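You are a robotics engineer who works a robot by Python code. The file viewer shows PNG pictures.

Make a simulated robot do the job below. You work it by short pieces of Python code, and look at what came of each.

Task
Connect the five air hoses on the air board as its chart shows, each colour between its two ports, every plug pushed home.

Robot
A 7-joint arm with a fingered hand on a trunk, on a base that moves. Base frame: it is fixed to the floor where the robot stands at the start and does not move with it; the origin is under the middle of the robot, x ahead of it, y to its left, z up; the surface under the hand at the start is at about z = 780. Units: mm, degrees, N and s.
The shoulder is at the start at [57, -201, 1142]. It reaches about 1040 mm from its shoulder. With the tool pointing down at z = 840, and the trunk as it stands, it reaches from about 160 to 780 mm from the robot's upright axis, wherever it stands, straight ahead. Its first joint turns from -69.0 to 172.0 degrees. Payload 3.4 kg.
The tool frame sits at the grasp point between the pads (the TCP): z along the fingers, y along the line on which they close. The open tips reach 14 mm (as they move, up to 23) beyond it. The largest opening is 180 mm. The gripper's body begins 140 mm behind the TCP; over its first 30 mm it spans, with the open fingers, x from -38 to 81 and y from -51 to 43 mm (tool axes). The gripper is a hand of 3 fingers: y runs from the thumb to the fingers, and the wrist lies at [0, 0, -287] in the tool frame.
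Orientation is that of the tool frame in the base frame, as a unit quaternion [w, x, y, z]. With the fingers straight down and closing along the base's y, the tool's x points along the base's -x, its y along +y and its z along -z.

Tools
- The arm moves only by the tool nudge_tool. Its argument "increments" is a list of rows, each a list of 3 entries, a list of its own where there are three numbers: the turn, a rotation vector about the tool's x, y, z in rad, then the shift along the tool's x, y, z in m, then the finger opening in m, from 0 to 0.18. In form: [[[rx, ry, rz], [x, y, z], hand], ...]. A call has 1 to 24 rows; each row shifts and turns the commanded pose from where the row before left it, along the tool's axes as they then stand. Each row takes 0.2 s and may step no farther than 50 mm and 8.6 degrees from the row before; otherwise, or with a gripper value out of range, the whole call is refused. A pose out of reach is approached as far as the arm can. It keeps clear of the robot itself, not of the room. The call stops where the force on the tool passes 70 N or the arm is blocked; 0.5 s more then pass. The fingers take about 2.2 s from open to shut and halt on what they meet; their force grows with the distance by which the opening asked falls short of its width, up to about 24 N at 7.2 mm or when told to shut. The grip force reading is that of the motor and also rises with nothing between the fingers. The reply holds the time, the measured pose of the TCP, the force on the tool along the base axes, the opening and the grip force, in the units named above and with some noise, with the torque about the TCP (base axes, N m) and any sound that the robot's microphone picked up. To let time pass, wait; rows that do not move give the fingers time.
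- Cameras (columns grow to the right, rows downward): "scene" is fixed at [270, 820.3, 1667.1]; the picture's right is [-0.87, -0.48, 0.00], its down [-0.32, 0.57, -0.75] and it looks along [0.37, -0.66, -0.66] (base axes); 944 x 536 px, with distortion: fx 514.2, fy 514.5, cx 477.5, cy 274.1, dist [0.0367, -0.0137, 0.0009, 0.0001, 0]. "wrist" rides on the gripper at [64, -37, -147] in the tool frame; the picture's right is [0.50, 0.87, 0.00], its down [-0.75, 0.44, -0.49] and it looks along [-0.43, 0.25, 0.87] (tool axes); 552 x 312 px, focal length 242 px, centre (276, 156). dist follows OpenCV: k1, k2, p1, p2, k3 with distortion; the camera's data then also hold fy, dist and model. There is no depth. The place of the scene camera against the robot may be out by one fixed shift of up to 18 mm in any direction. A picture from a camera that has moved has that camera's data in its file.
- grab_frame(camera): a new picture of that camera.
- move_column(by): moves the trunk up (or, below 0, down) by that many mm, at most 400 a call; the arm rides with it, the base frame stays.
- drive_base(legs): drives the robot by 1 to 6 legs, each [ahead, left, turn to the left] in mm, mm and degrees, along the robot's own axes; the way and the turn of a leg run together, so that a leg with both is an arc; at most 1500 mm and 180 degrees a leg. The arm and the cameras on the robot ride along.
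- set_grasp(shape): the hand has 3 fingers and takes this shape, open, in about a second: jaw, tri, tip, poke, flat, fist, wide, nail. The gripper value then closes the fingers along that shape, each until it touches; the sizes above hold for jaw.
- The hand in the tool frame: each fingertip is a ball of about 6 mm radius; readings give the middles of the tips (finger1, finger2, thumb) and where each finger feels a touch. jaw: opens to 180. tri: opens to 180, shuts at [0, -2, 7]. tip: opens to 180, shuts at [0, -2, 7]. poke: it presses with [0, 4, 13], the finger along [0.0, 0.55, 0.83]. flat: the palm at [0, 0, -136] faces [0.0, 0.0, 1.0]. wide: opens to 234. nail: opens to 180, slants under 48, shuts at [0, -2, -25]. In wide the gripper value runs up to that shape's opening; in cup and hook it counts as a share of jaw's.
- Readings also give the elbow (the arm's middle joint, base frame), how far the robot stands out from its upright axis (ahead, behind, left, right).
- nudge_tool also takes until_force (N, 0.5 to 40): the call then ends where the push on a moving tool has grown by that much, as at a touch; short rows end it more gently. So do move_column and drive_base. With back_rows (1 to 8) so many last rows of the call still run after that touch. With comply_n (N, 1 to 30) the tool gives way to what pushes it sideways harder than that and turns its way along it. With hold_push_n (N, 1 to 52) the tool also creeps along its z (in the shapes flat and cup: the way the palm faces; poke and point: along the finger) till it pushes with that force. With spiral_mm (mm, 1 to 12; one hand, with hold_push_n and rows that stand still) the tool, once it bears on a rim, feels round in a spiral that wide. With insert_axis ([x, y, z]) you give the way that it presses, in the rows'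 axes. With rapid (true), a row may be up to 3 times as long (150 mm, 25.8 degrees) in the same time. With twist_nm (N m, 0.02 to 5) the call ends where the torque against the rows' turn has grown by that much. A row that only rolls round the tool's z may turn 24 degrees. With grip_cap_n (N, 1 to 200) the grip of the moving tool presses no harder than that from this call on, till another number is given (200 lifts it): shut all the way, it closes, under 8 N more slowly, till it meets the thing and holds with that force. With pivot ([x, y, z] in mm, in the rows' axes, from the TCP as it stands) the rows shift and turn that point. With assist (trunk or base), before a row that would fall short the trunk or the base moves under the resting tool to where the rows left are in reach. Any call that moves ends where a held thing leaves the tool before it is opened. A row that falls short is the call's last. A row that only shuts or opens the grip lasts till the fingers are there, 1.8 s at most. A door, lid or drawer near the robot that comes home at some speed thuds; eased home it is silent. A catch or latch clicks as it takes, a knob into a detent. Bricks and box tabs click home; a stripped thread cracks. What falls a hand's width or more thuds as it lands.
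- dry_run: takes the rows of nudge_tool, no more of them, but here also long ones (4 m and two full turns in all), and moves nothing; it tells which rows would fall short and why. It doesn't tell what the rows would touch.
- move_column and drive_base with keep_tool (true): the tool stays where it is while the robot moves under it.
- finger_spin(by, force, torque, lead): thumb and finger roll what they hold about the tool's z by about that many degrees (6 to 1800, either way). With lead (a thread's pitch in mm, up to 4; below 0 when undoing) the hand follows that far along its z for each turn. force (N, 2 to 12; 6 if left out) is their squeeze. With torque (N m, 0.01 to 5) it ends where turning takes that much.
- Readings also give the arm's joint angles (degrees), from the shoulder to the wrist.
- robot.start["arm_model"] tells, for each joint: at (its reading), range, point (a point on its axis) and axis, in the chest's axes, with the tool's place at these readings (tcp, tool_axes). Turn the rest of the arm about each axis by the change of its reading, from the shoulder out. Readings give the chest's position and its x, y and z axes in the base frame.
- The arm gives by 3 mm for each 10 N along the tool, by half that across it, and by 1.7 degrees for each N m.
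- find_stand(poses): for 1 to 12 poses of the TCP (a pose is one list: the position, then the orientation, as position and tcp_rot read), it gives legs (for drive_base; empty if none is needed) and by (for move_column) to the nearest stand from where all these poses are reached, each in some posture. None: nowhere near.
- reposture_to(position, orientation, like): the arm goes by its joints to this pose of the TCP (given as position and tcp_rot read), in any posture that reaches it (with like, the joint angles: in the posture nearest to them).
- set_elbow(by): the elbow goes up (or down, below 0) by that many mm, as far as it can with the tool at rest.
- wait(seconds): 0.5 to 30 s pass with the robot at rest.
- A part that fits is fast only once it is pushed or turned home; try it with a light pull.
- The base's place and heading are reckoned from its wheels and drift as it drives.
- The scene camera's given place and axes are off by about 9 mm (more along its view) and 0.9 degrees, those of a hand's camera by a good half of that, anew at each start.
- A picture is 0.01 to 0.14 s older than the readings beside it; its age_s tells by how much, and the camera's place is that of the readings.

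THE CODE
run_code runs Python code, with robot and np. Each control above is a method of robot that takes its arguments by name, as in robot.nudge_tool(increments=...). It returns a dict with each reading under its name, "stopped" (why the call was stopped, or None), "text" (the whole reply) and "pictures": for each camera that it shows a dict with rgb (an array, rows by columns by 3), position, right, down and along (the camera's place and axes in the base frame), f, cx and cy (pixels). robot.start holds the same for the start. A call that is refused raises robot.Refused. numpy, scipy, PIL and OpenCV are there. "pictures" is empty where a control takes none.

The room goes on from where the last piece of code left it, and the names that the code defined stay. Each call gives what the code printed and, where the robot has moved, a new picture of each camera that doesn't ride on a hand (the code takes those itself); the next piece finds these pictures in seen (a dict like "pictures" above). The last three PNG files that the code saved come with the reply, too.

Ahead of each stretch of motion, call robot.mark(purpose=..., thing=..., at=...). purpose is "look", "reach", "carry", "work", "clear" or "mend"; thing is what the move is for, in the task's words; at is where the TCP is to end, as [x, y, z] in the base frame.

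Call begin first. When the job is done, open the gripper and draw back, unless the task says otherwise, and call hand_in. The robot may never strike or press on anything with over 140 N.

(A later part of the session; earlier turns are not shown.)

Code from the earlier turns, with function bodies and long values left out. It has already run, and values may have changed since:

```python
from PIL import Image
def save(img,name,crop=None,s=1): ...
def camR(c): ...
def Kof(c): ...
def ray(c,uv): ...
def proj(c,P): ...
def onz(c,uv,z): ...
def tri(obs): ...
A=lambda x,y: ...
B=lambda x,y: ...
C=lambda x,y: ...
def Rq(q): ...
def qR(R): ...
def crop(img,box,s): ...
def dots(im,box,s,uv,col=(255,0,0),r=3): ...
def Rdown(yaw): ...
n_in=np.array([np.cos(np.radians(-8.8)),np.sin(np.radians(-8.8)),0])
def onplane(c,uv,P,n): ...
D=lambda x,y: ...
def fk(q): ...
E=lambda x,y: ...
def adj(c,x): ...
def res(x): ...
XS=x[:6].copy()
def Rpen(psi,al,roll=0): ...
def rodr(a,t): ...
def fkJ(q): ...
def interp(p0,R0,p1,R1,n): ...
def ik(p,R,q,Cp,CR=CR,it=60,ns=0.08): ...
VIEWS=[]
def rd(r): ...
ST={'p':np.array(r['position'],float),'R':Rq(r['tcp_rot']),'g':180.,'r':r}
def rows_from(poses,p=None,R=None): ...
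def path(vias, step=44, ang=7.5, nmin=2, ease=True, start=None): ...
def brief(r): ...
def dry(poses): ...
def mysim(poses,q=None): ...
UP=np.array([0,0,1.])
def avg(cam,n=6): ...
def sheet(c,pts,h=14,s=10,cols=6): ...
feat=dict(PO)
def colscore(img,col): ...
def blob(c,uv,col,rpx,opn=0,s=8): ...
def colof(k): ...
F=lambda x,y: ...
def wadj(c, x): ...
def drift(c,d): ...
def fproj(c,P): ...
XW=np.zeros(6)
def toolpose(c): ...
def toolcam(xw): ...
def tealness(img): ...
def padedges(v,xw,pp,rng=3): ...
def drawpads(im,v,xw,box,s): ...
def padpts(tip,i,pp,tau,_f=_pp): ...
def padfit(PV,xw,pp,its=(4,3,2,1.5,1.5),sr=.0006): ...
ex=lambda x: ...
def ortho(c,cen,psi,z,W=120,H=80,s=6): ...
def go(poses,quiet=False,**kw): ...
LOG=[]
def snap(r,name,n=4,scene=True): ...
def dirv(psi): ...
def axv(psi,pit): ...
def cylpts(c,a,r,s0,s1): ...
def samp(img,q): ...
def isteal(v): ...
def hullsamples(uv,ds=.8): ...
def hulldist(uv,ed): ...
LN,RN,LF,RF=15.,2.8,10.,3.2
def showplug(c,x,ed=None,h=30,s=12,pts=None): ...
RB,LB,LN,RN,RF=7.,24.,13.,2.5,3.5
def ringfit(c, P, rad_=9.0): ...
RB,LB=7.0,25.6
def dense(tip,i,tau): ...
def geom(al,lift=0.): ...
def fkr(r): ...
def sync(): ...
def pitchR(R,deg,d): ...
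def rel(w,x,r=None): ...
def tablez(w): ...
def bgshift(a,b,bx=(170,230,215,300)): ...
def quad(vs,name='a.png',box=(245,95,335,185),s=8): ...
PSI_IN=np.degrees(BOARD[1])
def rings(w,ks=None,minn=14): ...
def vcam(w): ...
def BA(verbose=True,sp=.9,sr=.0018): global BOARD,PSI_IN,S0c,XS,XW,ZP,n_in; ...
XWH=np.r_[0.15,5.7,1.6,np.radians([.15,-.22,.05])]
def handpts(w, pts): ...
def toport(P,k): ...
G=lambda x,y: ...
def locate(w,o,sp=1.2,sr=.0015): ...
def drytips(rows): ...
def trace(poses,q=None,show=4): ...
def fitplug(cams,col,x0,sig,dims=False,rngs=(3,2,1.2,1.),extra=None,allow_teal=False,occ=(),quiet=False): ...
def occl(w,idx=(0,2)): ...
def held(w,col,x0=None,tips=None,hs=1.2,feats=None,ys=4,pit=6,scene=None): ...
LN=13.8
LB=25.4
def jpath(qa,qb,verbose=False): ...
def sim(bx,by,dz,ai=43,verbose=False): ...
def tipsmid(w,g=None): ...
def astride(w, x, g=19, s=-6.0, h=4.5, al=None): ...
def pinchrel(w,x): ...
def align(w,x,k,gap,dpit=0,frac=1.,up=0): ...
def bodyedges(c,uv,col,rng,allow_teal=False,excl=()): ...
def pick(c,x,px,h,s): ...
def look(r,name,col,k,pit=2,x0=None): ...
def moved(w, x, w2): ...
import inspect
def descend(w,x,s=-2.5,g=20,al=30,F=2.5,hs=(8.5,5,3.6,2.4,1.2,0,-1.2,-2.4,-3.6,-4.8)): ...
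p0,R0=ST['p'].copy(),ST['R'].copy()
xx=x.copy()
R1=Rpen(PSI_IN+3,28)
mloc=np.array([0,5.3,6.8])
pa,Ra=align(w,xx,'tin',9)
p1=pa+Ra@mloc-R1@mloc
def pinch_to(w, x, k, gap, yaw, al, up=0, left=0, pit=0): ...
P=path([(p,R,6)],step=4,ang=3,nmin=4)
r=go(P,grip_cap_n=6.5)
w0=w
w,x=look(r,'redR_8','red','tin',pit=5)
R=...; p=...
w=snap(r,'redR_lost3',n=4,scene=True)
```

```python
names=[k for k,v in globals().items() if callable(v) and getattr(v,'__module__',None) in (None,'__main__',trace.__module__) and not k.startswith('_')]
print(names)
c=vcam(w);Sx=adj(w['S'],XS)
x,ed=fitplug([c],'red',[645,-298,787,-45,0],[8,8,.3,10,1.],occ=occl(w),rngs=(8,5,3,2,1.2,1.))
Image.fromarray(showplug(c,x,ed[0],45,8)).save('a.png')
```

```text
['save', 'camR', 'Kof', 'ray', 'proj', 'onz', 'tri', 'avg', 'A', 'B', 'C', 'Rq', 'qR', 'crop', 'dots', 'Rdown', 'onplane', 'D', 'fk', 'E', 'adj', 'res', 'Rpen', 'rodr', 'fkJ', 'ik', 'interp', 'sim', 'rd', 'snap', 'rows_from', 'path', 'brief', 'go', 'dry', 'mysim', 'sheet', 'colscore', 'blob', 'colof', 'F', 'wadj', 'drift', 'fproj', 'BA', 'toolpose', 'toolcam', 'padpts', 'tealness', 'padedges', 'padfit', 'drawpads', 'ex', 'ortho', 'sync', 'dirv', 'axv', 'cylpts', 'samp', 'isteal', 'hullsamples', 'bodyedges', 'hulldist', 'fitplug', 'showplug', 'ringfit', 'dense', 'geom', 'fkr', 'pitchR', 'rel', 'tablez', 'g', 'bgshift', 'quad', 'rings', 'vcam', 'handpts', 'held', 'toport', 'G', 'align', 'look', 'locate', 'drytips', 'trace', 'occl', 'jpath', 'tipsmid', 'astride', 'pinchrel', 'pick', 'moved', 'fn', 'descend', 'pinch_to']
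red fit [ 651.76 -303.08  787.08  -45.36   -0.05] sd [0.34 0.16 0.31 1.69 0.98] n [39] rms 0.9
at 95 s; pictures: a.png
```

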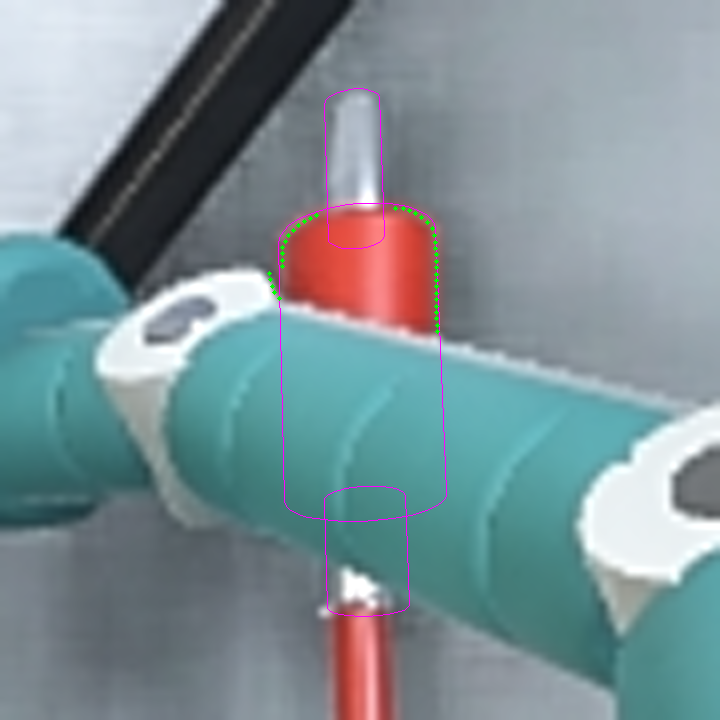

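```python
r=ST['r'];print(r['chest position'],r['chest axes'],robot.start.get('chest position'),robot.start.get('chest axes'),robot.start.get('trunk travel left (down, up)'))
def seq(vias,dz=0,q=None,p0=None):
    r=ST['r'];q=np.array(r['joint angles'],float) if q is None else q;Cq=np.array(r['chest position'])+UP*dz;CRq=np.array(r['chest axes']).T
    p_,R_,_=fk(q);cur=(CRq@p_+Cq,CRq@R_,10)
    for nm,p,R in vias:
        for pp,RR,_ in path([(p,R,10)],start=cur,step=15,ang=3,ease=False): q,e,el=ik(pp,RR,q,Cq,CRq,it=12,ns=0)
        cur=(p,R,10);print('  ',nm,q.round(),round(e,1),el.round(),'sv',np.linalg.svd(fkJ(q)[3])[1][-1].round(3))
    return q
pk=np.array([649,-300,812.])
q1=seq([('hover',pk,Rpen(-45,34))])
port=lambda k,al,gap=30:(k+str(al),feat[k]-n_in*gap+UP*8,Rpen(PSI_IN,al))
for dz in (0,-80,-130):
    print(dz)
    seq([('hover',pk,Rpen(-45,34)),port('tin',33),port('tin',20),('up',feat['tin']-n_in*90+UP*20,Rpen(-20,33)),('blueR',np.array([524,-55,800.]),Rpen(-122,34)),('mid',np.array([620,-20,830.]),Rpen(-60,34)),port('rout',33),port('rout',20),('yelL',np.array([651,250,800.]),Rpen(77,34)),port('rear',33),port('rear',20),('yelR',np.array([505,-225,800.]),Rpen(-117,34)),('mid',np.array([600,-290,830.]),Rpen(-60,34)),port('tout',33),port('tout',20)],dz,q1)
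```

```text
[69.5, 345.5, 1077.2] [[0.9757, 0.0087, -0.2187], [-0.0074, 1.0, 0.0067], [0.2188, -0.0049, 0.9758]] [42.1, -3.2, 1142.8] [[0.9919, 0.0003, -0.1273], [0.0, 1.0, 0.0027], [0.1273, -0.0027, 0.9919]] [-250.0, 292.0]
   hover [-19. 110.  -7. 111.  19. -54. -59.] 0.0 [ 181. -216. 1163.] sv 0.261
0
   hover [-19. 110.  -7. 111.  19. -54. -59.] 0.0 [ 181. -216. 1163.] sv 0.261
   tin33 [ 22. 104. -44. 100.  -8.  -8. -67.] 0.0 [ 101. -231. 1145.] sv 0.142
   tin20 [ 77.  97. -93.  93. -62.  -9. -24.] 0.0 [  73. -238. 1077.] sv 0.06
   up [ 42. 108. -64. 118.   4. -29. -75.] 0.0 [  56. -228. 1159.] sv 0.194
   blueR [ 118.   37. -129.  101.   98. -115.   -0.] 0.0 [ 404.  -61. 1140.] sv 0.481
   mid [ 116.   49. -127.  129.   45. -109.  -38.] 0.0 [ 355. -126. 1117.] sv 0.493
   rout33 [ 119.   69. -133.  127.   12.  -59.  -79.] 0.0 [ 246. -203. 1096.] sv 0.361
   rout20 [ 110.   70. -134.  125.  -13.  -62.  -65.] 0.0 [ 246. -204. 1070.] sv 0.381
   yelL [ 105.   60. -119.   93.  -22.   37.  -91.] 0.0 [ 308. -169. 1066.] sv 0.355
   rear33 [ 146.   76. -144.  115. -142.   43.   75.] 0.0 [ 189. -220. 1132.] sv 0.232
   rear20 [  65.   84.  -63.  122. -164.   47.   80.] 20.8 [ 155. -231. 1043.] sv 0.283
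   yelR [ 114.   57. -120.   82. -117.  115.  137.] 0.0 [ 320. -158. 1105.] sv 0.473
   mid [ 120.   83. -113.  107. -146.   82.   92.] 0.0 [ 166. -230. 1083.] sv 0.468
   tout33 [ 117.   97. -117.   82.  -77.   21.  -16.] 0.0 [  73. -238. 1053.] sv 0.132
   tout20 [ 143.  105. -147.   87.  -48.    4.  -52.] 0.3 [  45. -229.  998.] sv 0.115
-80
   hover [ -3. 114. -15. 115.  30. -54. -66.] 0.0 [ 159. -206. 1130.] sv 0.282
   tin33 [ 22. 113. -41. 106.  15.  -8. -83.] 0.0 [  91. -215. 1126.] sv 0.226
   tin20 [ 72. 102. -84. 103. -18. -10. -68.] 0.0 [  49. -236. 1019.] sv 0.099
   up [ 38. 117. -53. 122.  20. -27. -83.] 0.0 [  42. -209. 1134.] sv 0.226
   blueR [ 131.   34. -136.  103.  106. -115.   -4.] 0.0 [ 389.  -49. 1130.] sv 0.493
   mid [ 129.   49. -128.  132.   55. -109.  -42.] 0.0 [ 338. -126. 1096.] sv 0.492
   rout33 [ 131.   71. -132.  131.   25.  -61.  -87.] 0.0 [ 231. -207. 1044.] sv 0.358
   rout20 [ 122.   73. -134.  131.   -1.  -62.  -74.] 0.0 [ 226. -211. 1016.] sv 0.367
   yelL [  49.   37.  -13.  112.   90.  -87. -172.] 201.8 [300. -74. 760.] sv 0.447
   rear33 [ 126.   84. -125.  129.   29.  -54. -103.] 0.0 [ 156. -232. 1001.] sv 0.311
   rear20 [ 119.   87. -128.  128.   -2.  -48.  -84.] 0.0 [ 140. -235.  986.] sv 0.283
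   yelR [ 135.   55. -142.  106.   81. -115.  -22.] 0.0 [ 302. -155. 1097.] sv 0.475
   mid [ 140.   85. -139.  121.   31.  -88.  -78.] 0.0 [ 148. -233. 1006.] sv 0.466
   tout33 [ 145.  102. -128.  105.   65.  -41. -158.] 0.0 [  62. -234.  939.] sv 0.252
   tout20 [ 147.  109. -136.  107.   47.  -24. -149.] 0.0 [  32. -224.  903.] sv 0.173
-130
   hover [  3. 119. -16. 116.  37. -52. -70.] 0.0 [ 148. -194. 1113.] sv 0.313
   tin33 [ 21. 120. -38. 108.  30.  -7. -92.] 0.0 [  88. -197. 1117.] sv 0.251
   tin20 [ 63. 105. -70. 108.   4. -13. -86.] 0.0 [  42. -233.  994.] sv 0.129
   up [ 38. 121. -47. 123.  33. -26. -91.] 0.0 [  32. -195. 1113.] sv 0.238
   blueR [ -42.  147.   41.  103.  110. -115.   -7.] 6.4 [ 373.  -43. 1118.] sv 0.496
   mid [ -39.  133.   47.  132.   63. -105.  -43.] 0.0 [ 321. -115. 1101.] sv 0.495
   rout33 [-36. 111.  41. 132.  34. -61. -90.] 0.0 [ 223. -203. 1030.] sv 0.354
   rout20 [-44. 108.  39. 133.   7. -62. -77.] 0.0 [ 218. -211.  999.] sv 0.356
   yelL [ -26.  145.    4.  108.   40.   43. -128.] 0.0 [ 310.  -70. 1171.] sv 0.36
   rear33 [ -6. 105.  10. 129.  36. -49. -98.] 0.0 [ 151. -223. 1029.] sv 0.261
   rear20 [-13.  95.  10. 130.   7. -49. -88.] 0.0 [ 136. -235.  966.] sv 0.192
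   yelR [ -34.  130.   29.  106.   88. -112.  -25.] 0.0 [ 295. -137. 1099.] sv 0.464
   mid [-13.  98.  20. 121.  38. -89. -80.] 0.0 [ 146. -231.  990.] sv 0.314
   tout33 [  -9.   75.   40.  105.   66.  -55. -164.] 0.0 [  84. -229.  859.] sv 0.329
   tout20 [  -9.   65.   39.  109.   56.  -43. -165.] 0.0 [  60. -209.  798.] sv 0.267
at 95 s; pictures: none, as the robot has not moved
```

```python
print(robot.start['arm_model'])
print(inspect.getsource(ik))
PK=lambda nm,xy,yaw:(nm,np.r_[xy,797.],Rpen(yaw,34))
UPV=lambda nm,xy,yaw:(nm+'^',np.r_[xy,830.],Rpen(yaw,22))
allseq=[PK('redR',[649,-300],-45),UPV('redR',[650,-295],-38),port('tin',17),UPV('o',[600,-200],-50),PK('blueR',[524,-55],-122),UPV('blueR',[540,-55],-110),UPV('m',[640,-20],-60),port('rout',17),UPV('o',[640,130],35),PK('yelL',[651,250],77),UPV('yelL',[651,230],70),port('rear',17),UPV('o',[600,-150],-60),PK('yelR',[505,-225],-117),UPV('yelR',[520,-235],-108),UPV('m',[600,-300],-60),port('tout',17),UPV('o',[620,0],20),PK('blueL',[721,364],71),UPV('b',[715,340],60),port('P',17),PK('redL',[589,444],83),UPV('b',[600,430],70),port('A',17),UPV('o',[600,370],40),PK('grL',[470,431],86),UPV('b',[490,420],75),port('B',17),UPV('o',[580,280],40),PK('bkL',[437,359],86),UPV('b',[460,370],75),port('sup',17),UPV('o',[600,100],-40),PK('grR',[444,-173],-91),UPV('b',[460,-175],-80),port('front',17),UPV('o',[560,-120],-50),PK('bkR',[440,-100],-94),UPV('b',[460,-90],-80),port('rin',17)]
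for dz in (60,150):
    print(dz);seq([('hover',pk,Rpen(-45,34))]+allseq,dz,q1)
```

```text
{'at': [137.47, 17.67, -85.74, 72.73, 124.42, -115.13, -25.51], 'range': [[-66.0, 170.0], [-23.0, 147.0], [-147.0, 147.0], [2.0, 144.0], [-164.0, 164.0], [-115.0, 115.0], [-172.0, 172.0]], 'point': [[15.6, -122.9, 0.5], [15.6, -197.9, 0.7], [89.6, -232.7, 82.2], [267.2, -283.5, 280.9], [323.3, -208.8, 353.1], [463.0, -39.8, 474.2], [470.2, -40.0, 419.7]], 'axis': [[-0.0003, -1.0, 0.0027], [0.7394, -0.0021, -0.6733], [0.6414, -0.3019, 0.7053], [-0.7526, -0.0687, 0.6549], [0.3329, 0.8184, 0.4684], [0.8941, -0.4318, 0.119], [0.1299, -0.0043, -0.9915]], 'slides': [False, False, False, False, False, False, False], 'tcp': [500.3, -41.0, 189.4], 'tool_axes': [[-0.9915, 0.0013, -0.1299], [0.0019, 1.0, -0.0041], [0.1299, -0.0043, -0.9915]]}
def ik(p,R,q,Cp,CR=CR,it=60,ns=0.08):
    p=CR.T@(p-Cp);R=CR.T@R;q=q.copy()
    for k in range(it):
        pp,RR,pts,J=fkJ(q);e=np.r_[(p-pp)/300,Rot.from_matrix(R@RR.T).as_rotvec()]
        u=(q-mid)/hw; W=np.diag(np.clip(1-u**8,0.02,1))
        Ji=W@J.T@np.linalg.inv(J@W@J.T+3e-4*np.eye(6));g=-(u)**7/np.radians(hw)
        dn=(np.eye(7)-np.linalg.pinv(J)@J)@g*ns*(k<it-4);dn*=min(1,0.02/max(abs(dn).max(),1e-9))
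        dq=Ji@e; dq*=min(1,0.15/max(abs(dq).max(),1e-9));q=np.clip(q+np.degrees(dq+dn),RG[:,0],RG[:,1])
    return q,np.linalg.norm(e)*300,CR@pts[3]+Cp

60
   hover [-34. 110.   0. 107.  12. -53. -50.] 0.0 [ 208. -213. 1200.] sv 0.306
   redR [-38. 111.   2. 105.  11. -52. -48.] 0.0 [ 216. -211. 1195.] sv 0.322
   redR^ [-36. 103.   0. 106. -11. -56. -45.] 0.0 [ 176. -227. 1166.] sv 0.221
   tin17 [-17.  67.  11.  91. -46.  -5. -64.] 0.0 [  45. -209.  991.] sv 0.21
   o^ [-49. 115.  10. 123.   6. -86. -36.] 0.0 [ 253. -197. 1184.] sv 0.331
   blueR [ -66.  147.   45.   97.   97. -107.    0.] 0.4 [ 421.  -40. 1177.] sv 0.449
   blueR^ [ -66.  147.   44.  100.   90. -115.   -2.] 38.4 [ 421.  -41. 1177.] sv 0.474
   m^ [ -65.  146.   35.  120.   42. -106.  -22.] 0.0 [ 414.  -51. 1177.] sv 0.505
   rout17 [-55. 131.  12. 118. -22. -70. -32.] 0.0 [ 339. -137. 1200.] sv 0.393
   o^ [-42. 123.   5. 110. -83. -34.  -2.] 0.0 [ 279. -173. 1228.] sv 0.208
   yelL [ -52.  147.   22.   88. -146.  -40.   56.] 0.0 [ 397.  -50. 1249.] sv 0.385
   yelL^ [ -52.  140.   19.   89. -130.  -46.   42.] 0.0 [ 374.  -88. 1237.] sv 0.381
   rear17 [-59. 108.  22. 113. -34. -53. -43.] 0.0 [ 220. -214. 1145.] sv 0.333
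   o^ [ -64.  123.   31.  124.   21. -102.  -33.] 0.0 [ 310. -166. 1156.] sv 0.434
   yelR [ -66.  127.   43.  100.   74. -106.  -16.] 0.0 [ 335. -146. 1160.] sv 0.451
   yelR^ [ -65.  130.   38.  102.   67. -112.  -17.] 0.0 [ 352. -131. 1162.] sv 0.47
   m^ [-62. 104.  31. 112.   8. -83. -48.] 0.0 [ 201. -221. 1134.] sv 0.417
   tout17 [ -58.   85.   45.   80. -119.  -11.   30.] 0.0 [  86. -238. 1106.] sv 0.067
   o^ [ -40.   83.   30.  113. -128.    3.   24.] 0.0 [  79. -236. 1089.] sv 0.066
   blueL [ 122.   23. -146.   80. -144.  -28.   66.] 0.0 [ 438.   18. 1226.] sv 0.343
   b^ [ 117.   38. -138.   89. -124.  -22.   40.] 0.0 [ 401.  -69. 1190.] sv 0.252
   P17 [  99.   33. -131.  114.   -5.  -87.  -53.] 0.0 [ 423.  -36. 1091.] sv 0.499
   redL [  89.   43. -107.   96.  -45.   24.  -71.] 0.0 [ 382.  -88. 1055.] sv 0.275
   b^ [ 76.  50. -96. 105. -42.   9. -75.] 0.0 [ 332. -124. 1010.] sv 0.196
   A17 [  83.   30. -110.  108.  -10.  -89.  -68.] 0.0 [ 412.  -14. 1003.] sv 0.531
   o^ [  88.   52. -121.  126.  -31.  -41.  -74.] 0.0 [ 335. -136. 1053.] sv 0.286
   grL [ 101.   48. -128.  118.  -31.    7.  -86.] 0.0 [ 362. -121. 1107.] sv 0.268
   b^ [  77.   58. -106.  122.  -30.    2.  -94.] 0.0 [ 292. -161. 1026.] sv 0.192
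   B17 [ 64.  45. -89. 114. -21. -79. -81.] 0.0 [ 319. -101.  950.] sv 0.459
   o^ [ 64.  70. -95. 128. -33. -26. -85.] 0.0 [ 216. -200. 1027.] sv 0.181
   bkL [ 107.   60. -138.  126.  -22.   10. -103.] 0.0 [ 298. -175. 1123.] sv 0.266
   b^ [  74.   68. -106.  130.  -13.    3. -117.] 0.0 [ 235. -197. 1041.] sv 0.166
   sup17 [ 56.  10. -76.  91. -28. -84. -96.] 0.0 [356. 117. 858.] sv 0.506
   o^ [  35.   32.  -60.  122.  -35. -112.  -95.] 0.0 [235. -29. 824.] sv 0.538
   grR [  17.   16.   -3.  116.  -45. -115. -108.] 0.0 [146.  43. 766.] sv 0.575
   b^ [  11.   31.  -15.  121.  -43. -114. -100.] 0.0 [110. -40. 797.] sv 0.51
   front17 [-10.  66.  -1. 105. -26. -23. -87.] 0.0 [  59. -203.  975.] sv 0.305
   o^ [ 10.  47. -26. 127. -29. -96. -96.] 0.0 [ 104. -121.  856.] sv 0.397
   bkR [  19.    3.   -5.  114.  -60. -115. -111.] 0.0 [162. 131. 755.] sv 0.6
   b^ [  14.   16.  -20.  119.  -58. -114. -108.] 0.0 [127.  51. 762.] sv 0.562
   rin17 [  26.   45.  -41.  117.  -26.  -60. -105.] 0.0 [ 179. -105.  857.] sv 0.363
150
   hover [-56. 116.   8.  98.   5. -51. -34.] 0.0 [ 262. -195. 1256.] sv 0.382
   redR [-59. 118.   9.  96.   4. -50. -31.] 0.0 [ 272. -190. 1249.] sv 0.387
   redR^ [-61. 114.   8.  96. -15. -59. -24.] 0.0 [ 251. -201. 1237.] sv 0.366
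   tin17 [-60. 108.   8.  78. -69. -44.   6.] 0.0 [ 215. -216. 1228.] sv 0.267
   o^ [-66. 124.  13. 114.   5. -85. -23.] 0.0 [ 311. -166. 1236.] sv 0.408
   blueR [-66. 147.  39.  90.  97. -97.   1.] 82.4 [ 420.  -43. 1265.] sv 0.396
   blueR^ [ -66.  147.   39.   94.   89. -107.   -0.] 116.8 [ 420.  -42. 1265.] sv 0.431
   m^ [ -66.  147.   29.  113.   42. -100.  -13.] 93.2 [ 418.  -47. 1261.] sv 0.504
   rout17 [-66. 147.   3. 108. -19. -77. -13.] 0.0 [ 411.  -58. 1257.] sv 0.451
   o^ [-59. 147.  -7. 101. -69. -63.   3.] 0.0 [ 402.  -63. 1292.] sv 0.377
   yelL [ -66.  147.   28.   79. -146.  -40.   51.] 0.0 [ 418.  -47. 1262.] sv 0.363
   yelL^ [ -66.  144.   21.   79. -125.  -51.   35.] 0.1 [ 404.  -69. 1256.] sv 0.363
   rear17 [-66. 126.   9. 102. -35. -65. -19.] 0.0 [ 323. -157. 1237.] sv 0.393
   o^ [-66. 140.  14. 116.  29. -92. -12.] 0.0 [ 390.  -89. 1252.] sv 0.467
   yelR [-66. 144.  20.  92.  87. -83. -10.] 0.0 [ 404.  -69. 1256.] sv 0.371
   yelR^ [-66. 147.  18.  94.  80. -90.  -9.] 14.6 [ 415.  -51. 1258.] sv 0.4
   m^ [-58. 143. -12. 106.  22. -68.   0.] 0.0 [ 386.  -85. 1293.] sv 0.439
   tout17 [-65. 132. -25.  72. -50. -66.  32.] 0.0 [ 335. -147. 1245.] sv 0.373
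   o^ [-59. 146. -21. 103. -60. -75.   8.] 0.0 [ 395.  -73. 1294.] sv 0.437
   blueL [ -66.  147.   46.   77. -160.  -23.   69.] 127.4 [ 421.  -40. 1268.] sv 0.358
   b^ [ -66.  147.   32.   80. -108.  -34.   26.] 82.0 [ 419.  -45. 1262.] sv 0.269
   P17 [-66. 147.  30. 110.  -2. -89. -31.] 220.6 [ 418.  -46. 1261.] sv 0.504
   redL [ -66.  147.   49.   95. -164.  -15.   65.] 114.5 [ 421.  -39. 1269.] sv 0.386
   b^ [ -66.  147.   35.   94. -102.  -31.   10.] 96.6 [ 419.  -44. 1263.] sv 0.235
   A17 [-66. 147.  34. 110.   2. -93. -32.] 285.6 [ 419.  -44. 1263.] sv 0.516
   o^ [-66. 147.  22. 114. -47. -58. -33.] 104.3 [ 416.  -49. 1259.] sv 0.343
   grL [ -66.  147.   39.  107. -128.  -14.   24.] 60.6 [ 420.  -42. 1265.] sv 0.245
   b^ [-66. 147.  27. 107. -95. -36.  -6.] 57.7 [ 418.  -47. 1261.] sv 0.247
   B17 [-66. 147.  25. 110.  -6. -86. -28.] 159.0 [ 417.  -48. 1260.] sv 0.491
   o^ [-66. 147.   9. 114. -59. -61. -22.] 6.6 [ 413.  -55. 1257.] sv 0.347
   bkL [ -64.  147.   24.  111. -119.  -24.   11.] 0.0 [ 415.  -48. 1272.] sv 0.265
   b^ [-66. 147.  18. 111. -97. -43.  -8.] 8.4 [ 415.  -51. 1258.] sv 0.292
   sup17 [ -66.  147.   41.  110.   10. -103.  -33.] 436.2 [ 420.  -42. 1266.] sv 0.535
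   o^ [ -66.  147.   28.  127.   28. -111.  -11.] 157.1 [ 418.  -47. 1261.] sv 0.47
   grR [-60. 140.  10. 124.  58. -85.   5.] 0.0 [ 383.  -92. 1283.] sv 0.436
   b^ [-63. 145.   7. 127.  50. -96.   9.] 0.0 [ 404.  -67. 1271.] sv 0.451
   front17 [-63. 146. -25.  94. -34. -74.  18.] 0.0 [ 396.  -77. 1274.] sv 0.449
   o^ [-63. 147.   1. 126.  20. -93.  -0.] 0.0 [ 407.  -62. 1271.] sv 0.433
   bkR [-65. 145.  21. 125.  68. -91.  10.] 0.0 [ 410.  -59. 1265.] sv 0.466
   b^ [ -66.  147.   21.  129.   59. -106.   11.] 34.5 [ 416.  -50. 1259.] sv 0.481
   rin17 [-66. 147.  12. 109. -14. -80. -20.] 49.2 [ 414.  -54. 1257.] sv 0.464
at 95 s; pictures: none, as the robot has not moved
```

```python
def shiftsim(q,d0,d1,n=16):
    r=ST['r'];C0=np.array(r['chest position']);CRq=np.array(r['chest axes']).T
    p_,R_,_=fk(q);p=CRq@p_+C0+d0;R=CRq@R_
    for t in np.linspace(0,1,n+1)[1:]: q,e,el=ik(p,R,q,C0+d0+(d1-d0)*t,CRq,it=12,ns=0)
    print('   shifted',q.round(),round(e,1),el.round());return q
def seq(vias,d=np.zeros(3),q=None):
    r=ST['r'];q=np.array(r['joint angles'],float) if q is None else q;Cq=np.array(r['chest position'])+d;CRq=np.array(r['chest axes']).T
    p_,R_,_=fk(q);cur=(CRq@p_+Cq,CRq@R_,10)
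    for nm,p,R in vias:
        for pp,RR,_ in path([(p,R,10)],start=cur,step=15,ang=3,ease=False): q,e,el=ik(pp,RR,q,Cq,CRq,it=12,ns=0)
        cur=(p,R,10);print('  ',nm,q.round(),round(e,1),el.round(),'sv',np.linalg.svd(fkJ(q)[3])[1][-1].round(3))
    return q
rest=[PK('redR',[649,-300],-45),UPV('redR',[650,-295],-38),port('tin',17)]
for d in ([0,-160,0],[0,-220,0],[0,-160,60]):
    d=np.array(d,float);print(d)
    q2=shiftsim(q1,np.zeros(3),d);seq(rest,d,q2)
    print('  drive first');q2=shiftsim(np.array(ST['r']['joint angles']),np.zeros(3),d);seq(rest,d,q2)
```

```text
[   0. -160.    0.]
   shifted [-34. 124.   8. 126.  26. -72. -44.] 0.0 [ 271. -327. 1200.]
   redR [-37. 125.   9. 125.  24. -72. -42.] 0.0 [ 279. -325. 1193.] sv 0.399
   redR^ [-37. 122.   4. 128.   6. -79. -39.] 0.0 [ 267. -336. 1183.] sv 0.34
   tin17 [-15. 107. -19. 117. -37. -46. -38.] 0.0 [ 163. -383. 1148.] sv 0.201
  drive first
   shifted [ 24. 101. -47. 122. -18. -31. -64.] 0.0 [ 101. -395. 1125.]
   redR [ 35.  62. -39. 122.   5. -93. -92.] 0.0 [ 190. -341.  899.] sv 0.384
   redR^ [ 29.  68. -40. 125.  -9. -84. -87.] 0.0 [ 160. -359.  921.] sv 0.346
   tin17 [ 14.  93. -39. 118. -31. -41. -58.] 0.0 [ 114. -397. 1072.] sv 0.187
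[   0. -220.    0.]
   shifted [-39. 131.  15. 129.  31. -78. -38.] 0.0 [ 312. -355. 1209.]
   redR [-42. 132.  15. 128.  29. -78. -37.] 0.0 [ 320. -352. 1201.] sv 0.421
   redR^ [-42. 132.   9. 131.  12. -86. -33.] 0.0 [ 318. -356. 1196.] sv 0.379
   tin17 [-29. 119. -10. 124. -31. -59. -33.] 0.0 [ 232. -411. 1186.] sv 0.285
  drive first
   shifted [ 18.  93. -38. 130.  -8. -43. -79.] 0.0 [ 114. -457. 1075.]
   redR [  39.   53.  -43.  123.    0. -101.  -94.] 0.0 [ 221. -367.  862.] sv 0.435
   redR^ [ 35.  59. -46. 127. -12. -93. -91.] 0.0 [ 193. -389.  879.] sv 0.401
   tin17 [ 21.  83. -42. 125. -23. -49. -75.] 0.0 [ 123. -451. 1007.] sv 0.228
[   0. -160.   60.]
   shifted [-45. 126.  11. 122.  20. -72. -37.] 0.0 [ 300. -320. 1228.]
   redR [-48. 127.  11. 121.  19. -72. -36.] 0.0 [ 308. -317. 1220.] sv 0.423
   redR^ [-49. 125.   7. 122.   2. -80. -32.] 0.0 [ 301. -324. 1212.] sv 0.374
   tin17 [-37. 113.  -8. 112. -42. -54. -26.] 0.0 [ 222. -367. 1203.] sv 0.272
  drive first
   shifted [ 42.  93. -69. 117. -25. -31. -65.] 0.0 [ 105. -398. 1128.]
   redR [ 49.  68. -65. 118.   5. -86. -76.] 0.0 [ 200. -358. 1004.] sv 0.459
   redR^ [ 45.  72. -68. 120. -11. -81. -72.] 0.0 [ 179. -368. 1015.] sv 0.433
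   tin17 [ 40.  87. -70. 112. -39. -41. -53.] 0.0 [ 124. -394. 1090.] sv 0.237
at 95 s; pictures: none, as the robot has not moved
```

```python
robot.mark(purpose='mend',thing='red hose plug',at=list(map(float,ST['p'])))
r=robot.drive_base(legs=[[0,-160,0]],keep_tool=True);ST['r']=r;sync();brief(r);print(r['robot x, y, heading'],ST['p'])
w=snap(r,'drv2',n=3,scene=False);o=rings(w);print({k:(v[0],v[2]) for k,v in o.items()});locate(w,o,sp=4,sr=.005)
c=vcam(w);im=crop(w['rgb'],(0,0,552,312),2);dots(im,(0,0,552,312),2,fproj(c,np.array([feat[k] for k in ('tin','tout','front','rear')])),(255,255,0),2);Image.fromarray(im).save('a.png')
```

```text
t 99.5 stop None p [657.2, -265.2, 838.9] F [0.0, -0.4, -0.1] T [0.0, 0.0, -0.03] w 6.4 gf 0.0 q [21.8, 102.0, -45.1, 122.3, -17.9, -31.0, -63.5] el [110.5, -383.3, 1132.8]
    {'fingertips': [[8.1, 5.5, 7.3], [-9.1, 5.8, 7.6], [0.5, -10.3, 6.4]]}
[7.2, 193.4, 0.8] [ 657.05 -264.63  838.02]
{'rout': (array([155.36, 280.69]), 35), 'rear': (array([178.64, 244.58]), 58), 'front': (array([218.85, 180.8 ]), 72), 'tin': (array([268.25, 102.53]), 67), 'tout': (array([310.17,  35.97]), 117)}
  view [-0.88 -2.32 -0.44] [-0.1   0.03 -0.27] {'rout': 35, 'rear': 58, 'front': 72, 'tin': 67, 'tout': 117} res [[0.6, -0.3], [-0.1, 0.1], [-0.0, 0.0], [-0.0, -0.0], [0.0, 0.0]]
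at 99 s; pictures: scene, a.png
```

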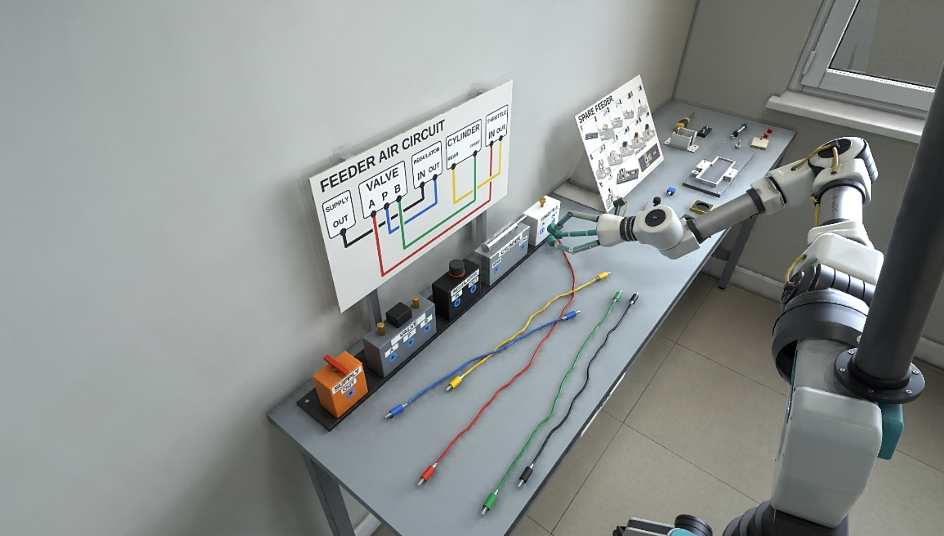

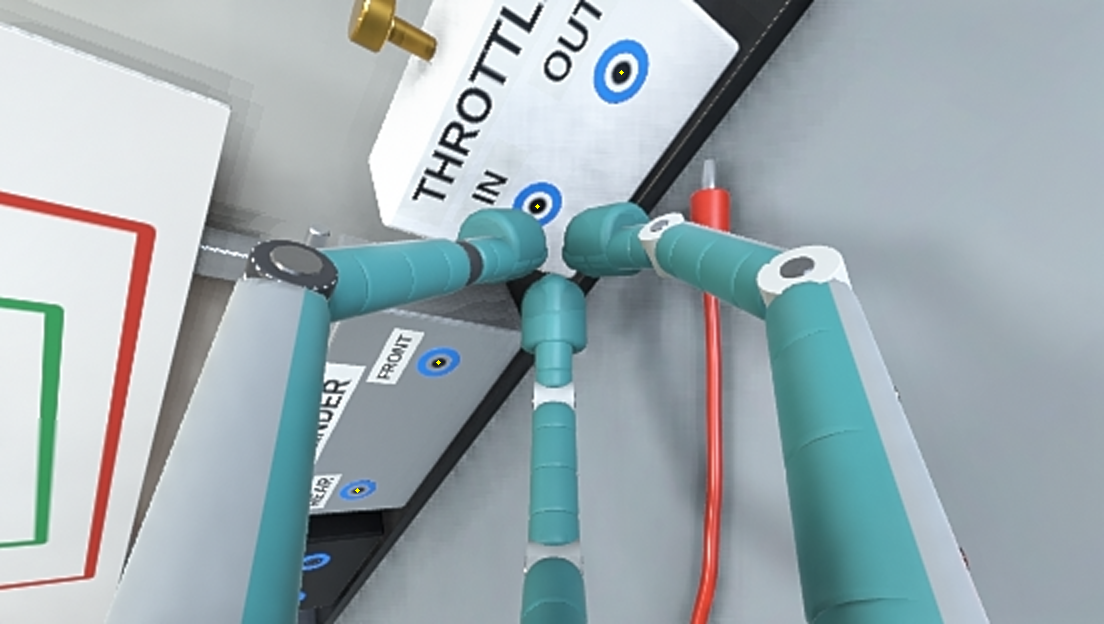

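```python
locate.__defaults__=(3.,.005)
x,ed=fitplug([c],'red',x,[3,3,.3,5,1.],occ=occl(w))
p,R=astride(w,x,g=21,s=-3,h=13,al=34)
robot.mark(purpose='mend',thing='red hose plug',at=list(map(float,p)))
P=path([((ST['p']+p)/2+np.array([-6,0,6.]),Rpen(-27,31),15),(p,R,21)],step=30)
trace(P)
r=go(P,grip_cap_n=2.5)
w=snap(r,'redR_9',n=3,scene=False);locate(w,rings(w));c=vcam(w)
x,ed=fitplug([c],'red',x,[3,3,.3,5,1.],occ=occl(w),allow_teal=True)
print('pinch rel',pinchrel(w,x))
Image.fromarray(showplug(c,x,ed[0],45,8)).save('a.png')
```

```text
red fit [ 651.99 -302.99  787.16  -46.89   -0.24] sd [0.29 0.12 0.31 1.12 1.  ] n [55] rms 0.59
3 [ 21.  74. -27. 130.   8. -77. -94.] 0.0 [ 141. -373.  959.] sv 0.226
6 [ 35.  60. -34. 123.   5. -97. -95.] 0.0 [ 198. -328.  886.] sv 0.373
t 101.4 stop None p [648.5, -297.6, 812.7] F [0.7, 0.6, 0.0] T [-0.01, 0.02, -0.02] w 20.0 gf 0.0 q [34.9, 60.5, -34.8, 123.4, 5.5, -97.1, -94.3] el [196.8, -328.2, 892.6]
    {'fingertips': [[13.8, 7.4, 7.5], [-13.6, 7.8, 7.4], [-0.2, -17.1, 8.7]], "joints allow a turn about the tool's z of": [280.0, -90.0]}
    at [ 648.87 -298.28  812.23] miss [ 0.09 -0.87 -1.12] [-0.03  0.09 -0.01]
  view [-0.97 -0.86 -0.33] [ 0.04  0.01 -0.12] {'front': 76, 'tin': 103, 'tout': 68} res [[-0.0, -0.0], [-0.0, 0.1], [0.0, -0.0]]
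red fit [ 652.18 -302.03  787.12  -49.38   -1.59] sd [0.3  0.19 0.29 0.95 1.53] n [68] rms 0.55
pinch rel [-2.11 -1.42 12.56]
at 101 s; pictures: scene, a.png
```

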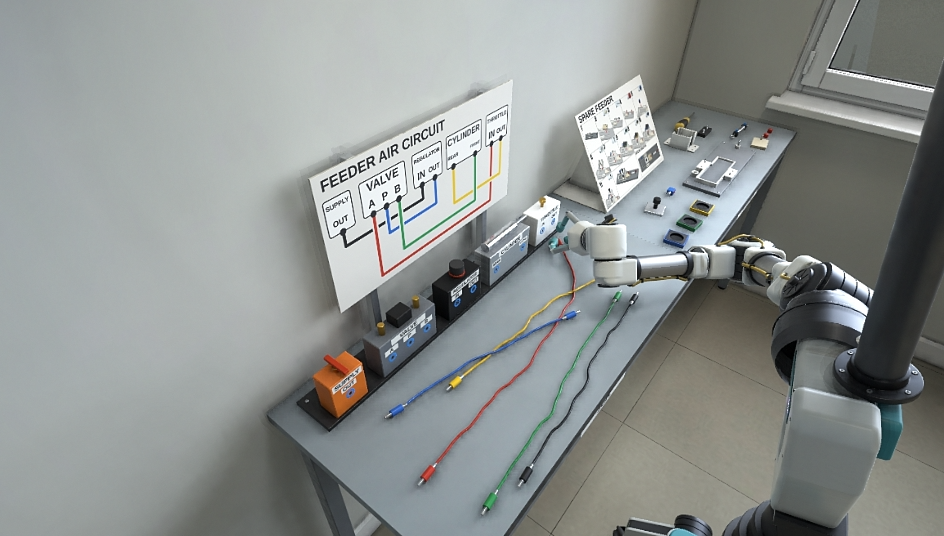

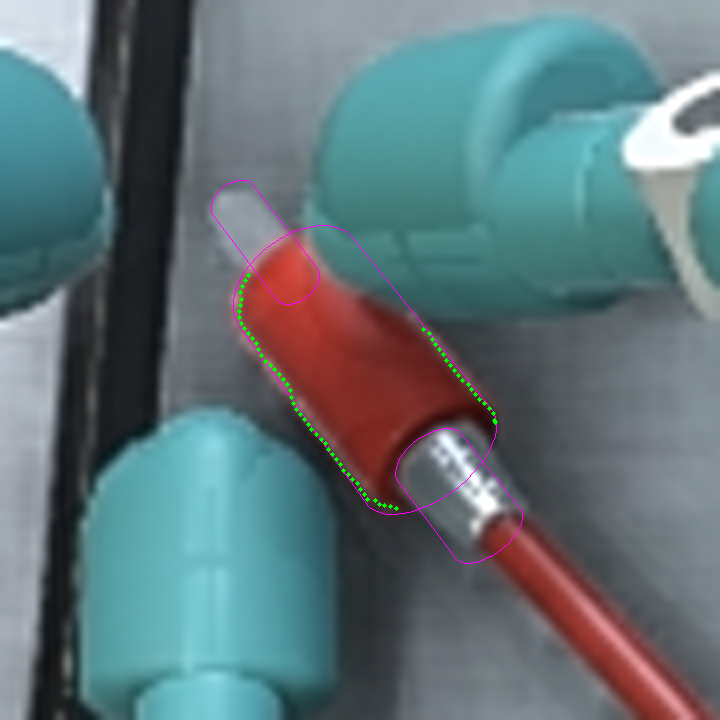

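```python
x[3]=-48.5
robot.mark(purpose='reach',thing='red hose plug',at=list(map(float,astride(w,x,g=20,s=-2.5,h=0,al=34)[0])))
r=descend(w,x,s=-2.5,al=34,hs=(8,4.5,3,1.8,.6,-.6,-1.8,-3,-4.2,-5.4))
w=snap(r,'redR_10',n=2,scene=False);locate(w,rings(w));c=vcam(w)
x,ed=fitplug([c],'red',x,[3,3,.3,5,1.],occ=occl(w),allow_teal=True)
print('pinch rel',pinchrel(w,x))
Image.fromarray(showplug(c,x,ed[0],45,8)).save('a.png')
```

```text
t 104.2 stop stopped in row 10: the force on the tool changed by as much as was asked; the commanded pose now lies on the row's line, as far along as the tool got p [650.3, -296.2, 798.5] F [0.5, -0.1, 0.8] T [0.03, 0.0, 0.02] w 19.6 gf 0.1 q [35.2, 58.6, -36.3, 121.6, 3.6, -97.8, -93.0] el [203.3, -321.4, 881.0]
    {'fingertips': [[13.8, 7.4, 7.5], [-13.6, 7.8, 7.4], [-0.2, -17.1, 8.7]], 'touch': [[20.7, 15.7, 6.5], [-21.9, 16.6, 7.7], None], "joints allow a turn about the tool's z of": [280.0, -90.0], 'stopped in row 10': "the force on the tool changed by as much as was asked; the commanded pose now lies on the row's line, as far along as the tool got"}
    at [ 650.28 -295.01  797.32] miss [0.82 1.77 3.11] [0.03 0.16 0.02]
  view [-1.11 -3.41  0.04] [ 0.06 -0.   -0.18] {'front': 61, 'tin': 113, 'tout': 110} res [[-0.0, -0.0], [-0.0, 0.0], [0.1, -0.0]]
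red fit [ 651.68 -302.08  787.12  -48.03   -2.33] sd [0.3  0.16 0.28 0.56 0.93] n [78] rms 0.61
pinch rel [-2.62  1.23 -2.65]
at 104 s; pictures: scene, a.png
```

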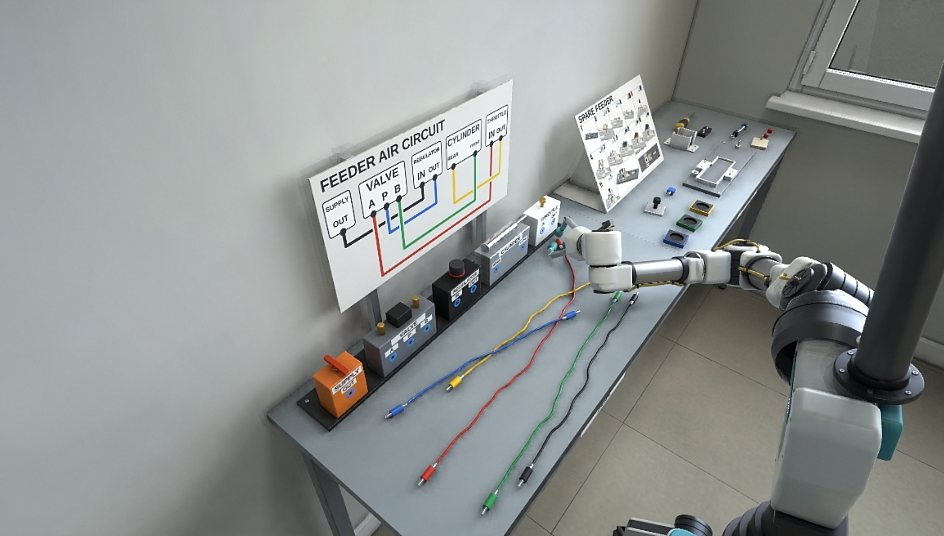

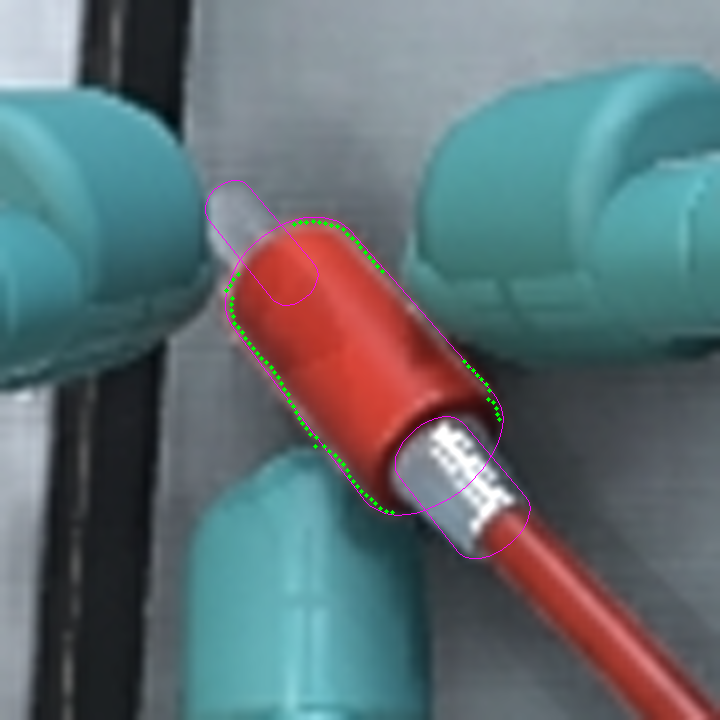

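```python
print('XW',XW,'XWH',XWH)
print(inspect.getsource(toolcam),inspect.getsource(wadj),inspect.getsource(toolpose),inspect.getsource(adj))
V={v['name']:v for v in VIEWS}
for nm in ['redR_lost3','drv2','redR_9','redR_10']:
    v=V[nm];xx,e_=fitplug([vcam(v)],'red',x,[3,3,10,5,.5],occ=occl(v),allow_teal=nm[-1] in '90')
vs=[V[n] for n in ['drv2','redR_9']]
xx,e_=fitplug([vcam(v) for v in vs],'red',x,[3,3,10,5,.5],occ=occl(vs[0]))
vs=[V[n] for n in ['redR_3','redR_4']]
xx,e_=fitplug([vcam(v) for v in vs],'red',[653.9,-303,787,-48,0],[3,3,10,5,.5],occ=occl(vs[0]))
for X_ in (XW,XWH):
    tc=toolcam(X_);c=vcam(w);print(tc['position'],(np.array([0,7.6,7.45])-tc['position'])@camR(tc).T@camR(c)+c['position'], fproj(tc,np.array([0,7.6,7.45])))
```

```text
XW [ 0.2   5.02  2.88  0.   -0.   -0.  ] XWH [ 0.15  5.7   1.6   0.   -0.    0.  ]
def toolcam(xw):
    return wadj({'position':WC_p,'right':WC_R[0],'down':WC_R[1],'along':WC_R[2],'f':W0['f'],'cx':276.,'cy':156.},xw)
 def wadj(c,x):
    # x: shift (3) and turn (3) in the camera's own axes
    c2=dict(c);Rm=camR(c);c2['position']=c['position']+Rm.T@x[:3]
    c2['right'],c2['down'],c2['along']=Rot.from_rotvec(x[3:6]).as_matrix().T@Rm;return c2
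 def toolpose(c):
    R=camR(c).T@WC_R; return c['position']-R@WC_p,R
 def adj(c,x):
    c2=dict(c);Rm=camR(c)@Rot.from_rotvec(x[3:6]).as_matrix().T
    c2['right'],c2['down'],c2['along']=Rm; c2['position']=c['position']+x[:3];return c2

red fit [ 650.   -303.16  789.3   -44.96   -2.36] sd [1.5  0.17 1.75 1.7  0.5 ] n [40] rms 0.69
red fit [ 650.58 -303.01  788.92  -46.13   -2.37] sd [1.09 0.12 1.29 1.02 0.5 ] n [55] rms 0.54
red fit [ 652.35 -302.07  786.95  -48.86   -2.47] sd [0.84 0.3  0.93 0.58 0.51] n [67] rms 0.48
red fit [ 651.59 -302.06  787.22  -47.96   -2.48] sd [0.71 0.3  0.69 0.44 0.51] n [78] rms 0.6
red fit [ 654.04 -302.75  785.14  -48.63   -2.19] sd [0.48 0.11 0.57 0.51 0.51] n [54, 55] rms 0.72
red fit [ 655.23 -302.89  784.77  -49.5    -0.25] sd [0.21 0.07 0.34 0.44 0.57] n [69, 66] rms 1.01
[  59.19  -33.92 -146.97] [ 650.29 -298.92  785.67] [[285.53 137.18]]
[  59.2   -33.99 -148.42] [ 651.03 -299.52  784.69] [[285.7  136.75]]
at 104 s; pictures: none, as the robot has not moved
```

```python
print(RB,LB,LN,LF,RN,RF)
for nm in ['redR_4','redR_5','redR_6','drv2','redR_9','redR_10']:
    v=V[nm];x0=np.r_[654,-302.8,785,-48.5,0]
    xx,e_=fitplug([vcam(v)],'red',x0,[3,3,.05,5,.3],dims=True,occ=occl(v),allow_teal=nm!='drv2',quiet=True)
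    tp=np.array(v['r']['fingertips']);m=(tp[0]+tp[1])/2;a=axv(xx[3],0);l2=np.cross(UP,a)
    print(nm,xx,len(e_[0]),'tips rel',np.array([a,l2,UP])@(handpts(v,m)[0]-xx[:3]),v['dv'][:3], 'tcp z',v['r']['position'][2],v['p'][2].round(1))
```

```text
7.0 25.4 13.8 10.0 2.5 3.5
redR_4 [ 654.99 -302.76  785.    -50.27   -0.01    7.04   24.76] 65 tips rel [-2.65 -1.19 15.71] [ 0.48 -0.96 -1.18] tcp z 814.0 813.5
redR_5 [ 654.16 -303.1   785.    -49.09   -0.05    7.21   24.5 ] 76 tips rel [-3.28 -0.48  0.29] [ 0.08 -0.66 -0.8 ] tcp z 797.8 796.8
redR_6 [ 653.21 -303.5   785.    -50.24   -0.04    7.16   24.52] 51 tips rel [-2.19  0.72  0.15] [ 0.19  0.34 -1.25] tcp z 795.3 795.3
drv2 [ 653.84 -302.9   785.    -47.2    -0.02    7.14   25.38] 57 tips rel [-21.29  30.04  42.3 ] [-0.88 -2.32 -0.44] tcp z 838.9 837.1
redR_9 [ 654.05 -302.66  785.    -50.45   -0.01    7.17   24.79] 67 tips rel [-2.97 -2.57 14.93] [-0.97 -0.86 -0.33] tcp z 812.7 811.8
redR_10 [ 653.68 -302.8   785.    -49.18   -0.04    7.13   25.08] 79 tips rel [-4.21  0.04 -0.31] [-1.11 -3.41  0.04] tcp z 798.5 796.1
at 104 s; pictures: none, as the robot has not moved
```

```python
RB,LB,ZP=7.15,25.0,785.0
ML=np.array([0,5.7,7.])
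def held(w,col,x0=None,hs=1.,feats=None,ys=5,pit=15):
    c=vcam(w);tp=np.array(w['r']['fingertips'],float)
    m=(tp[0]+tp[1])/2;m=(m+ML)/2;m[0]*=.6;M=handpts(w,m)[0];zz=w['R'][:,2];psi=np.degrees(np.arctan2(zz[1],zz[0]))
    def extra(x):
        a=axv(x[3],x[4]);l2=np.cross(UP,a);l2/=np.linalg.norm(l2);u2=np.cross(a,l2);dd=M-x[:3]
        r=[dd@l2/.5,(dd@u2-.3)/hs]
        for cam,s_,uv,sg in (feats or []): r+=list((fproj(cam,x[:3]+a*s_)[0]-uv)/sg)
        return np.array(r)
    if x0 is None: x0=np.r_[M+axv(psi,pit)*3,psi-3,pit]
    x,ed=fitplug([c],col,x0,[5,5,5,ys,12],extra=extra,allow_teal=True,occ=occl(w))
    a=axv(x[3],x[4]);l2=np.cross(UP,a);l2/=np.linalg.norm(l2);print('  pinch at',np.array([a,l2,np.cross(a,l2)])@(M-x[:3]),'yaw off',round(x[3]-psi,1))
    return x,ed
def Mnow(w): return handpts(w,ML)[0]
def poseM(w,M,yaw,al,g,ml=None):
    # hand pose (in the arm's own reckoning) that puts the pinch point at M (ports' frame)
    ml=ML if ml is None else ml
    off=ST['p']+ST['R']@ml-handpts(w,ml)[0];R=Rpen(yaw,al)
    return (M+off-R@ml,R,g)
E1=np.cross(UP,n_in)
x=np.r_[653.7,-302.8,785,-49.2,0]
M0=x[:3]+axv(x[3],0)*-2.5
M1=feat['tin']-n_in*6-axv(PSI_IN,16)*(LB/2+LN+3)
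vias=[poseM(w,M0+UP*2,-48.5,34,11),poseM(w,M0+UP*9,-48,31,11),poseM(w,M0+UP*24+(M1-M0)*[.3,.3,0],-35,22,11),poseM(w,M1,PSI_IN+5,17,11)]
p0,R0=ST['p'].copy(),ST['R'].copy();a0=axv(x[3],0)
r=go([(p0-UP*1.4+a0*1.2,R0,15),(p0-UP*3.2+a0*1.5,R0,11)],grip_cap_n=2.5)
if not r['stopped']:
    robot.mark(purpose='carry',thing='red hose plug to throttle IN',at=list(map(float,vias[-1][0])))
    P=[vias[0]]+path(vias[1:],step=14,ang=6.5,start=vias[0])
    print(len(P))
    r=go(P)
    w,x=look(r,'redR_11','red','tin',pit=15)
```

```text
t 105.1 stop None p [650.7, -297.5, 795.2] F [-0.6, 0.0, 3.3] T [0.01, 0.03, 0.05] w 15.4 gf 2.8 q [35.0, 58.6, -36.5, 121.1, 3.4, -97.3, -92.9] el [203.3, -321.4, 881.0]
    {'fingertips': [[11.5, 5.3, 5.9], [-12.1, 4.0, 7.0], [0.3, -11.1, 6.0]], 'touch': [[14.4, 9.1, 6.4], [-9.4, 6.8, 6.7], None], "joints allow a turn about the tool's z of": [280.0, -100.0]}
    at [ 650.97 -297.12  794.58] miss [-0.29 -0.97  0.46] [-0.01  0.03 -0.02]
11
t 108.5 stop None p [659.8, -267.8, 829.9] F [0.2, -0.4, 0.0] T [0.0, 0.02, -0.01] w 15.1 gf 2.6 q [11.1, 100.5, -40.7, 115.9, -45.7, -36.3, -39.0] el [121.7, -384.6, 1123.1]
    {'fingertips': [[11.6, 5.9, 6.4], [-12.1, 4.0, 7.0], [0.3, -11.1, 6.0]], 'touch': [[7.5, 6.4, 6.9], [-5.1, 5.4, 6.1], None], "joints allow a turn about the tool's z of": [220.0, -180.0]}
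    at [ 660.14 -267.42  829.82] miss [1.39 0.8  0.25] [-0.07 -0.11 -0.03]
  view [-2.23 -1.99 -1.38] [-0.08  0.07 -0.26] {'rin': 22, 'rout': 48, 'rear': 58, 'front': 74, 'tin': 53, 'tout': 124} res [[0.6, -0.2], [0.1, -0.1], [-0.2, 0.1], [0.0, -0.1], [0.0, 0.0], [0.0, 0.0]]
red fit [ 668.25 -272.    822.5   -17.58   26.08] sd [0.8  0.29 0.45 2.54 3.28] n [52] rms 0.68
  pinch at [-4.65  0.88 -0.09] yaw off -14.2
  tip (in,left,up) [-5.86 -3.5   6.07] yaw -9.3 pitch 26.1
at 109 s; pictures: scene, a.png
```

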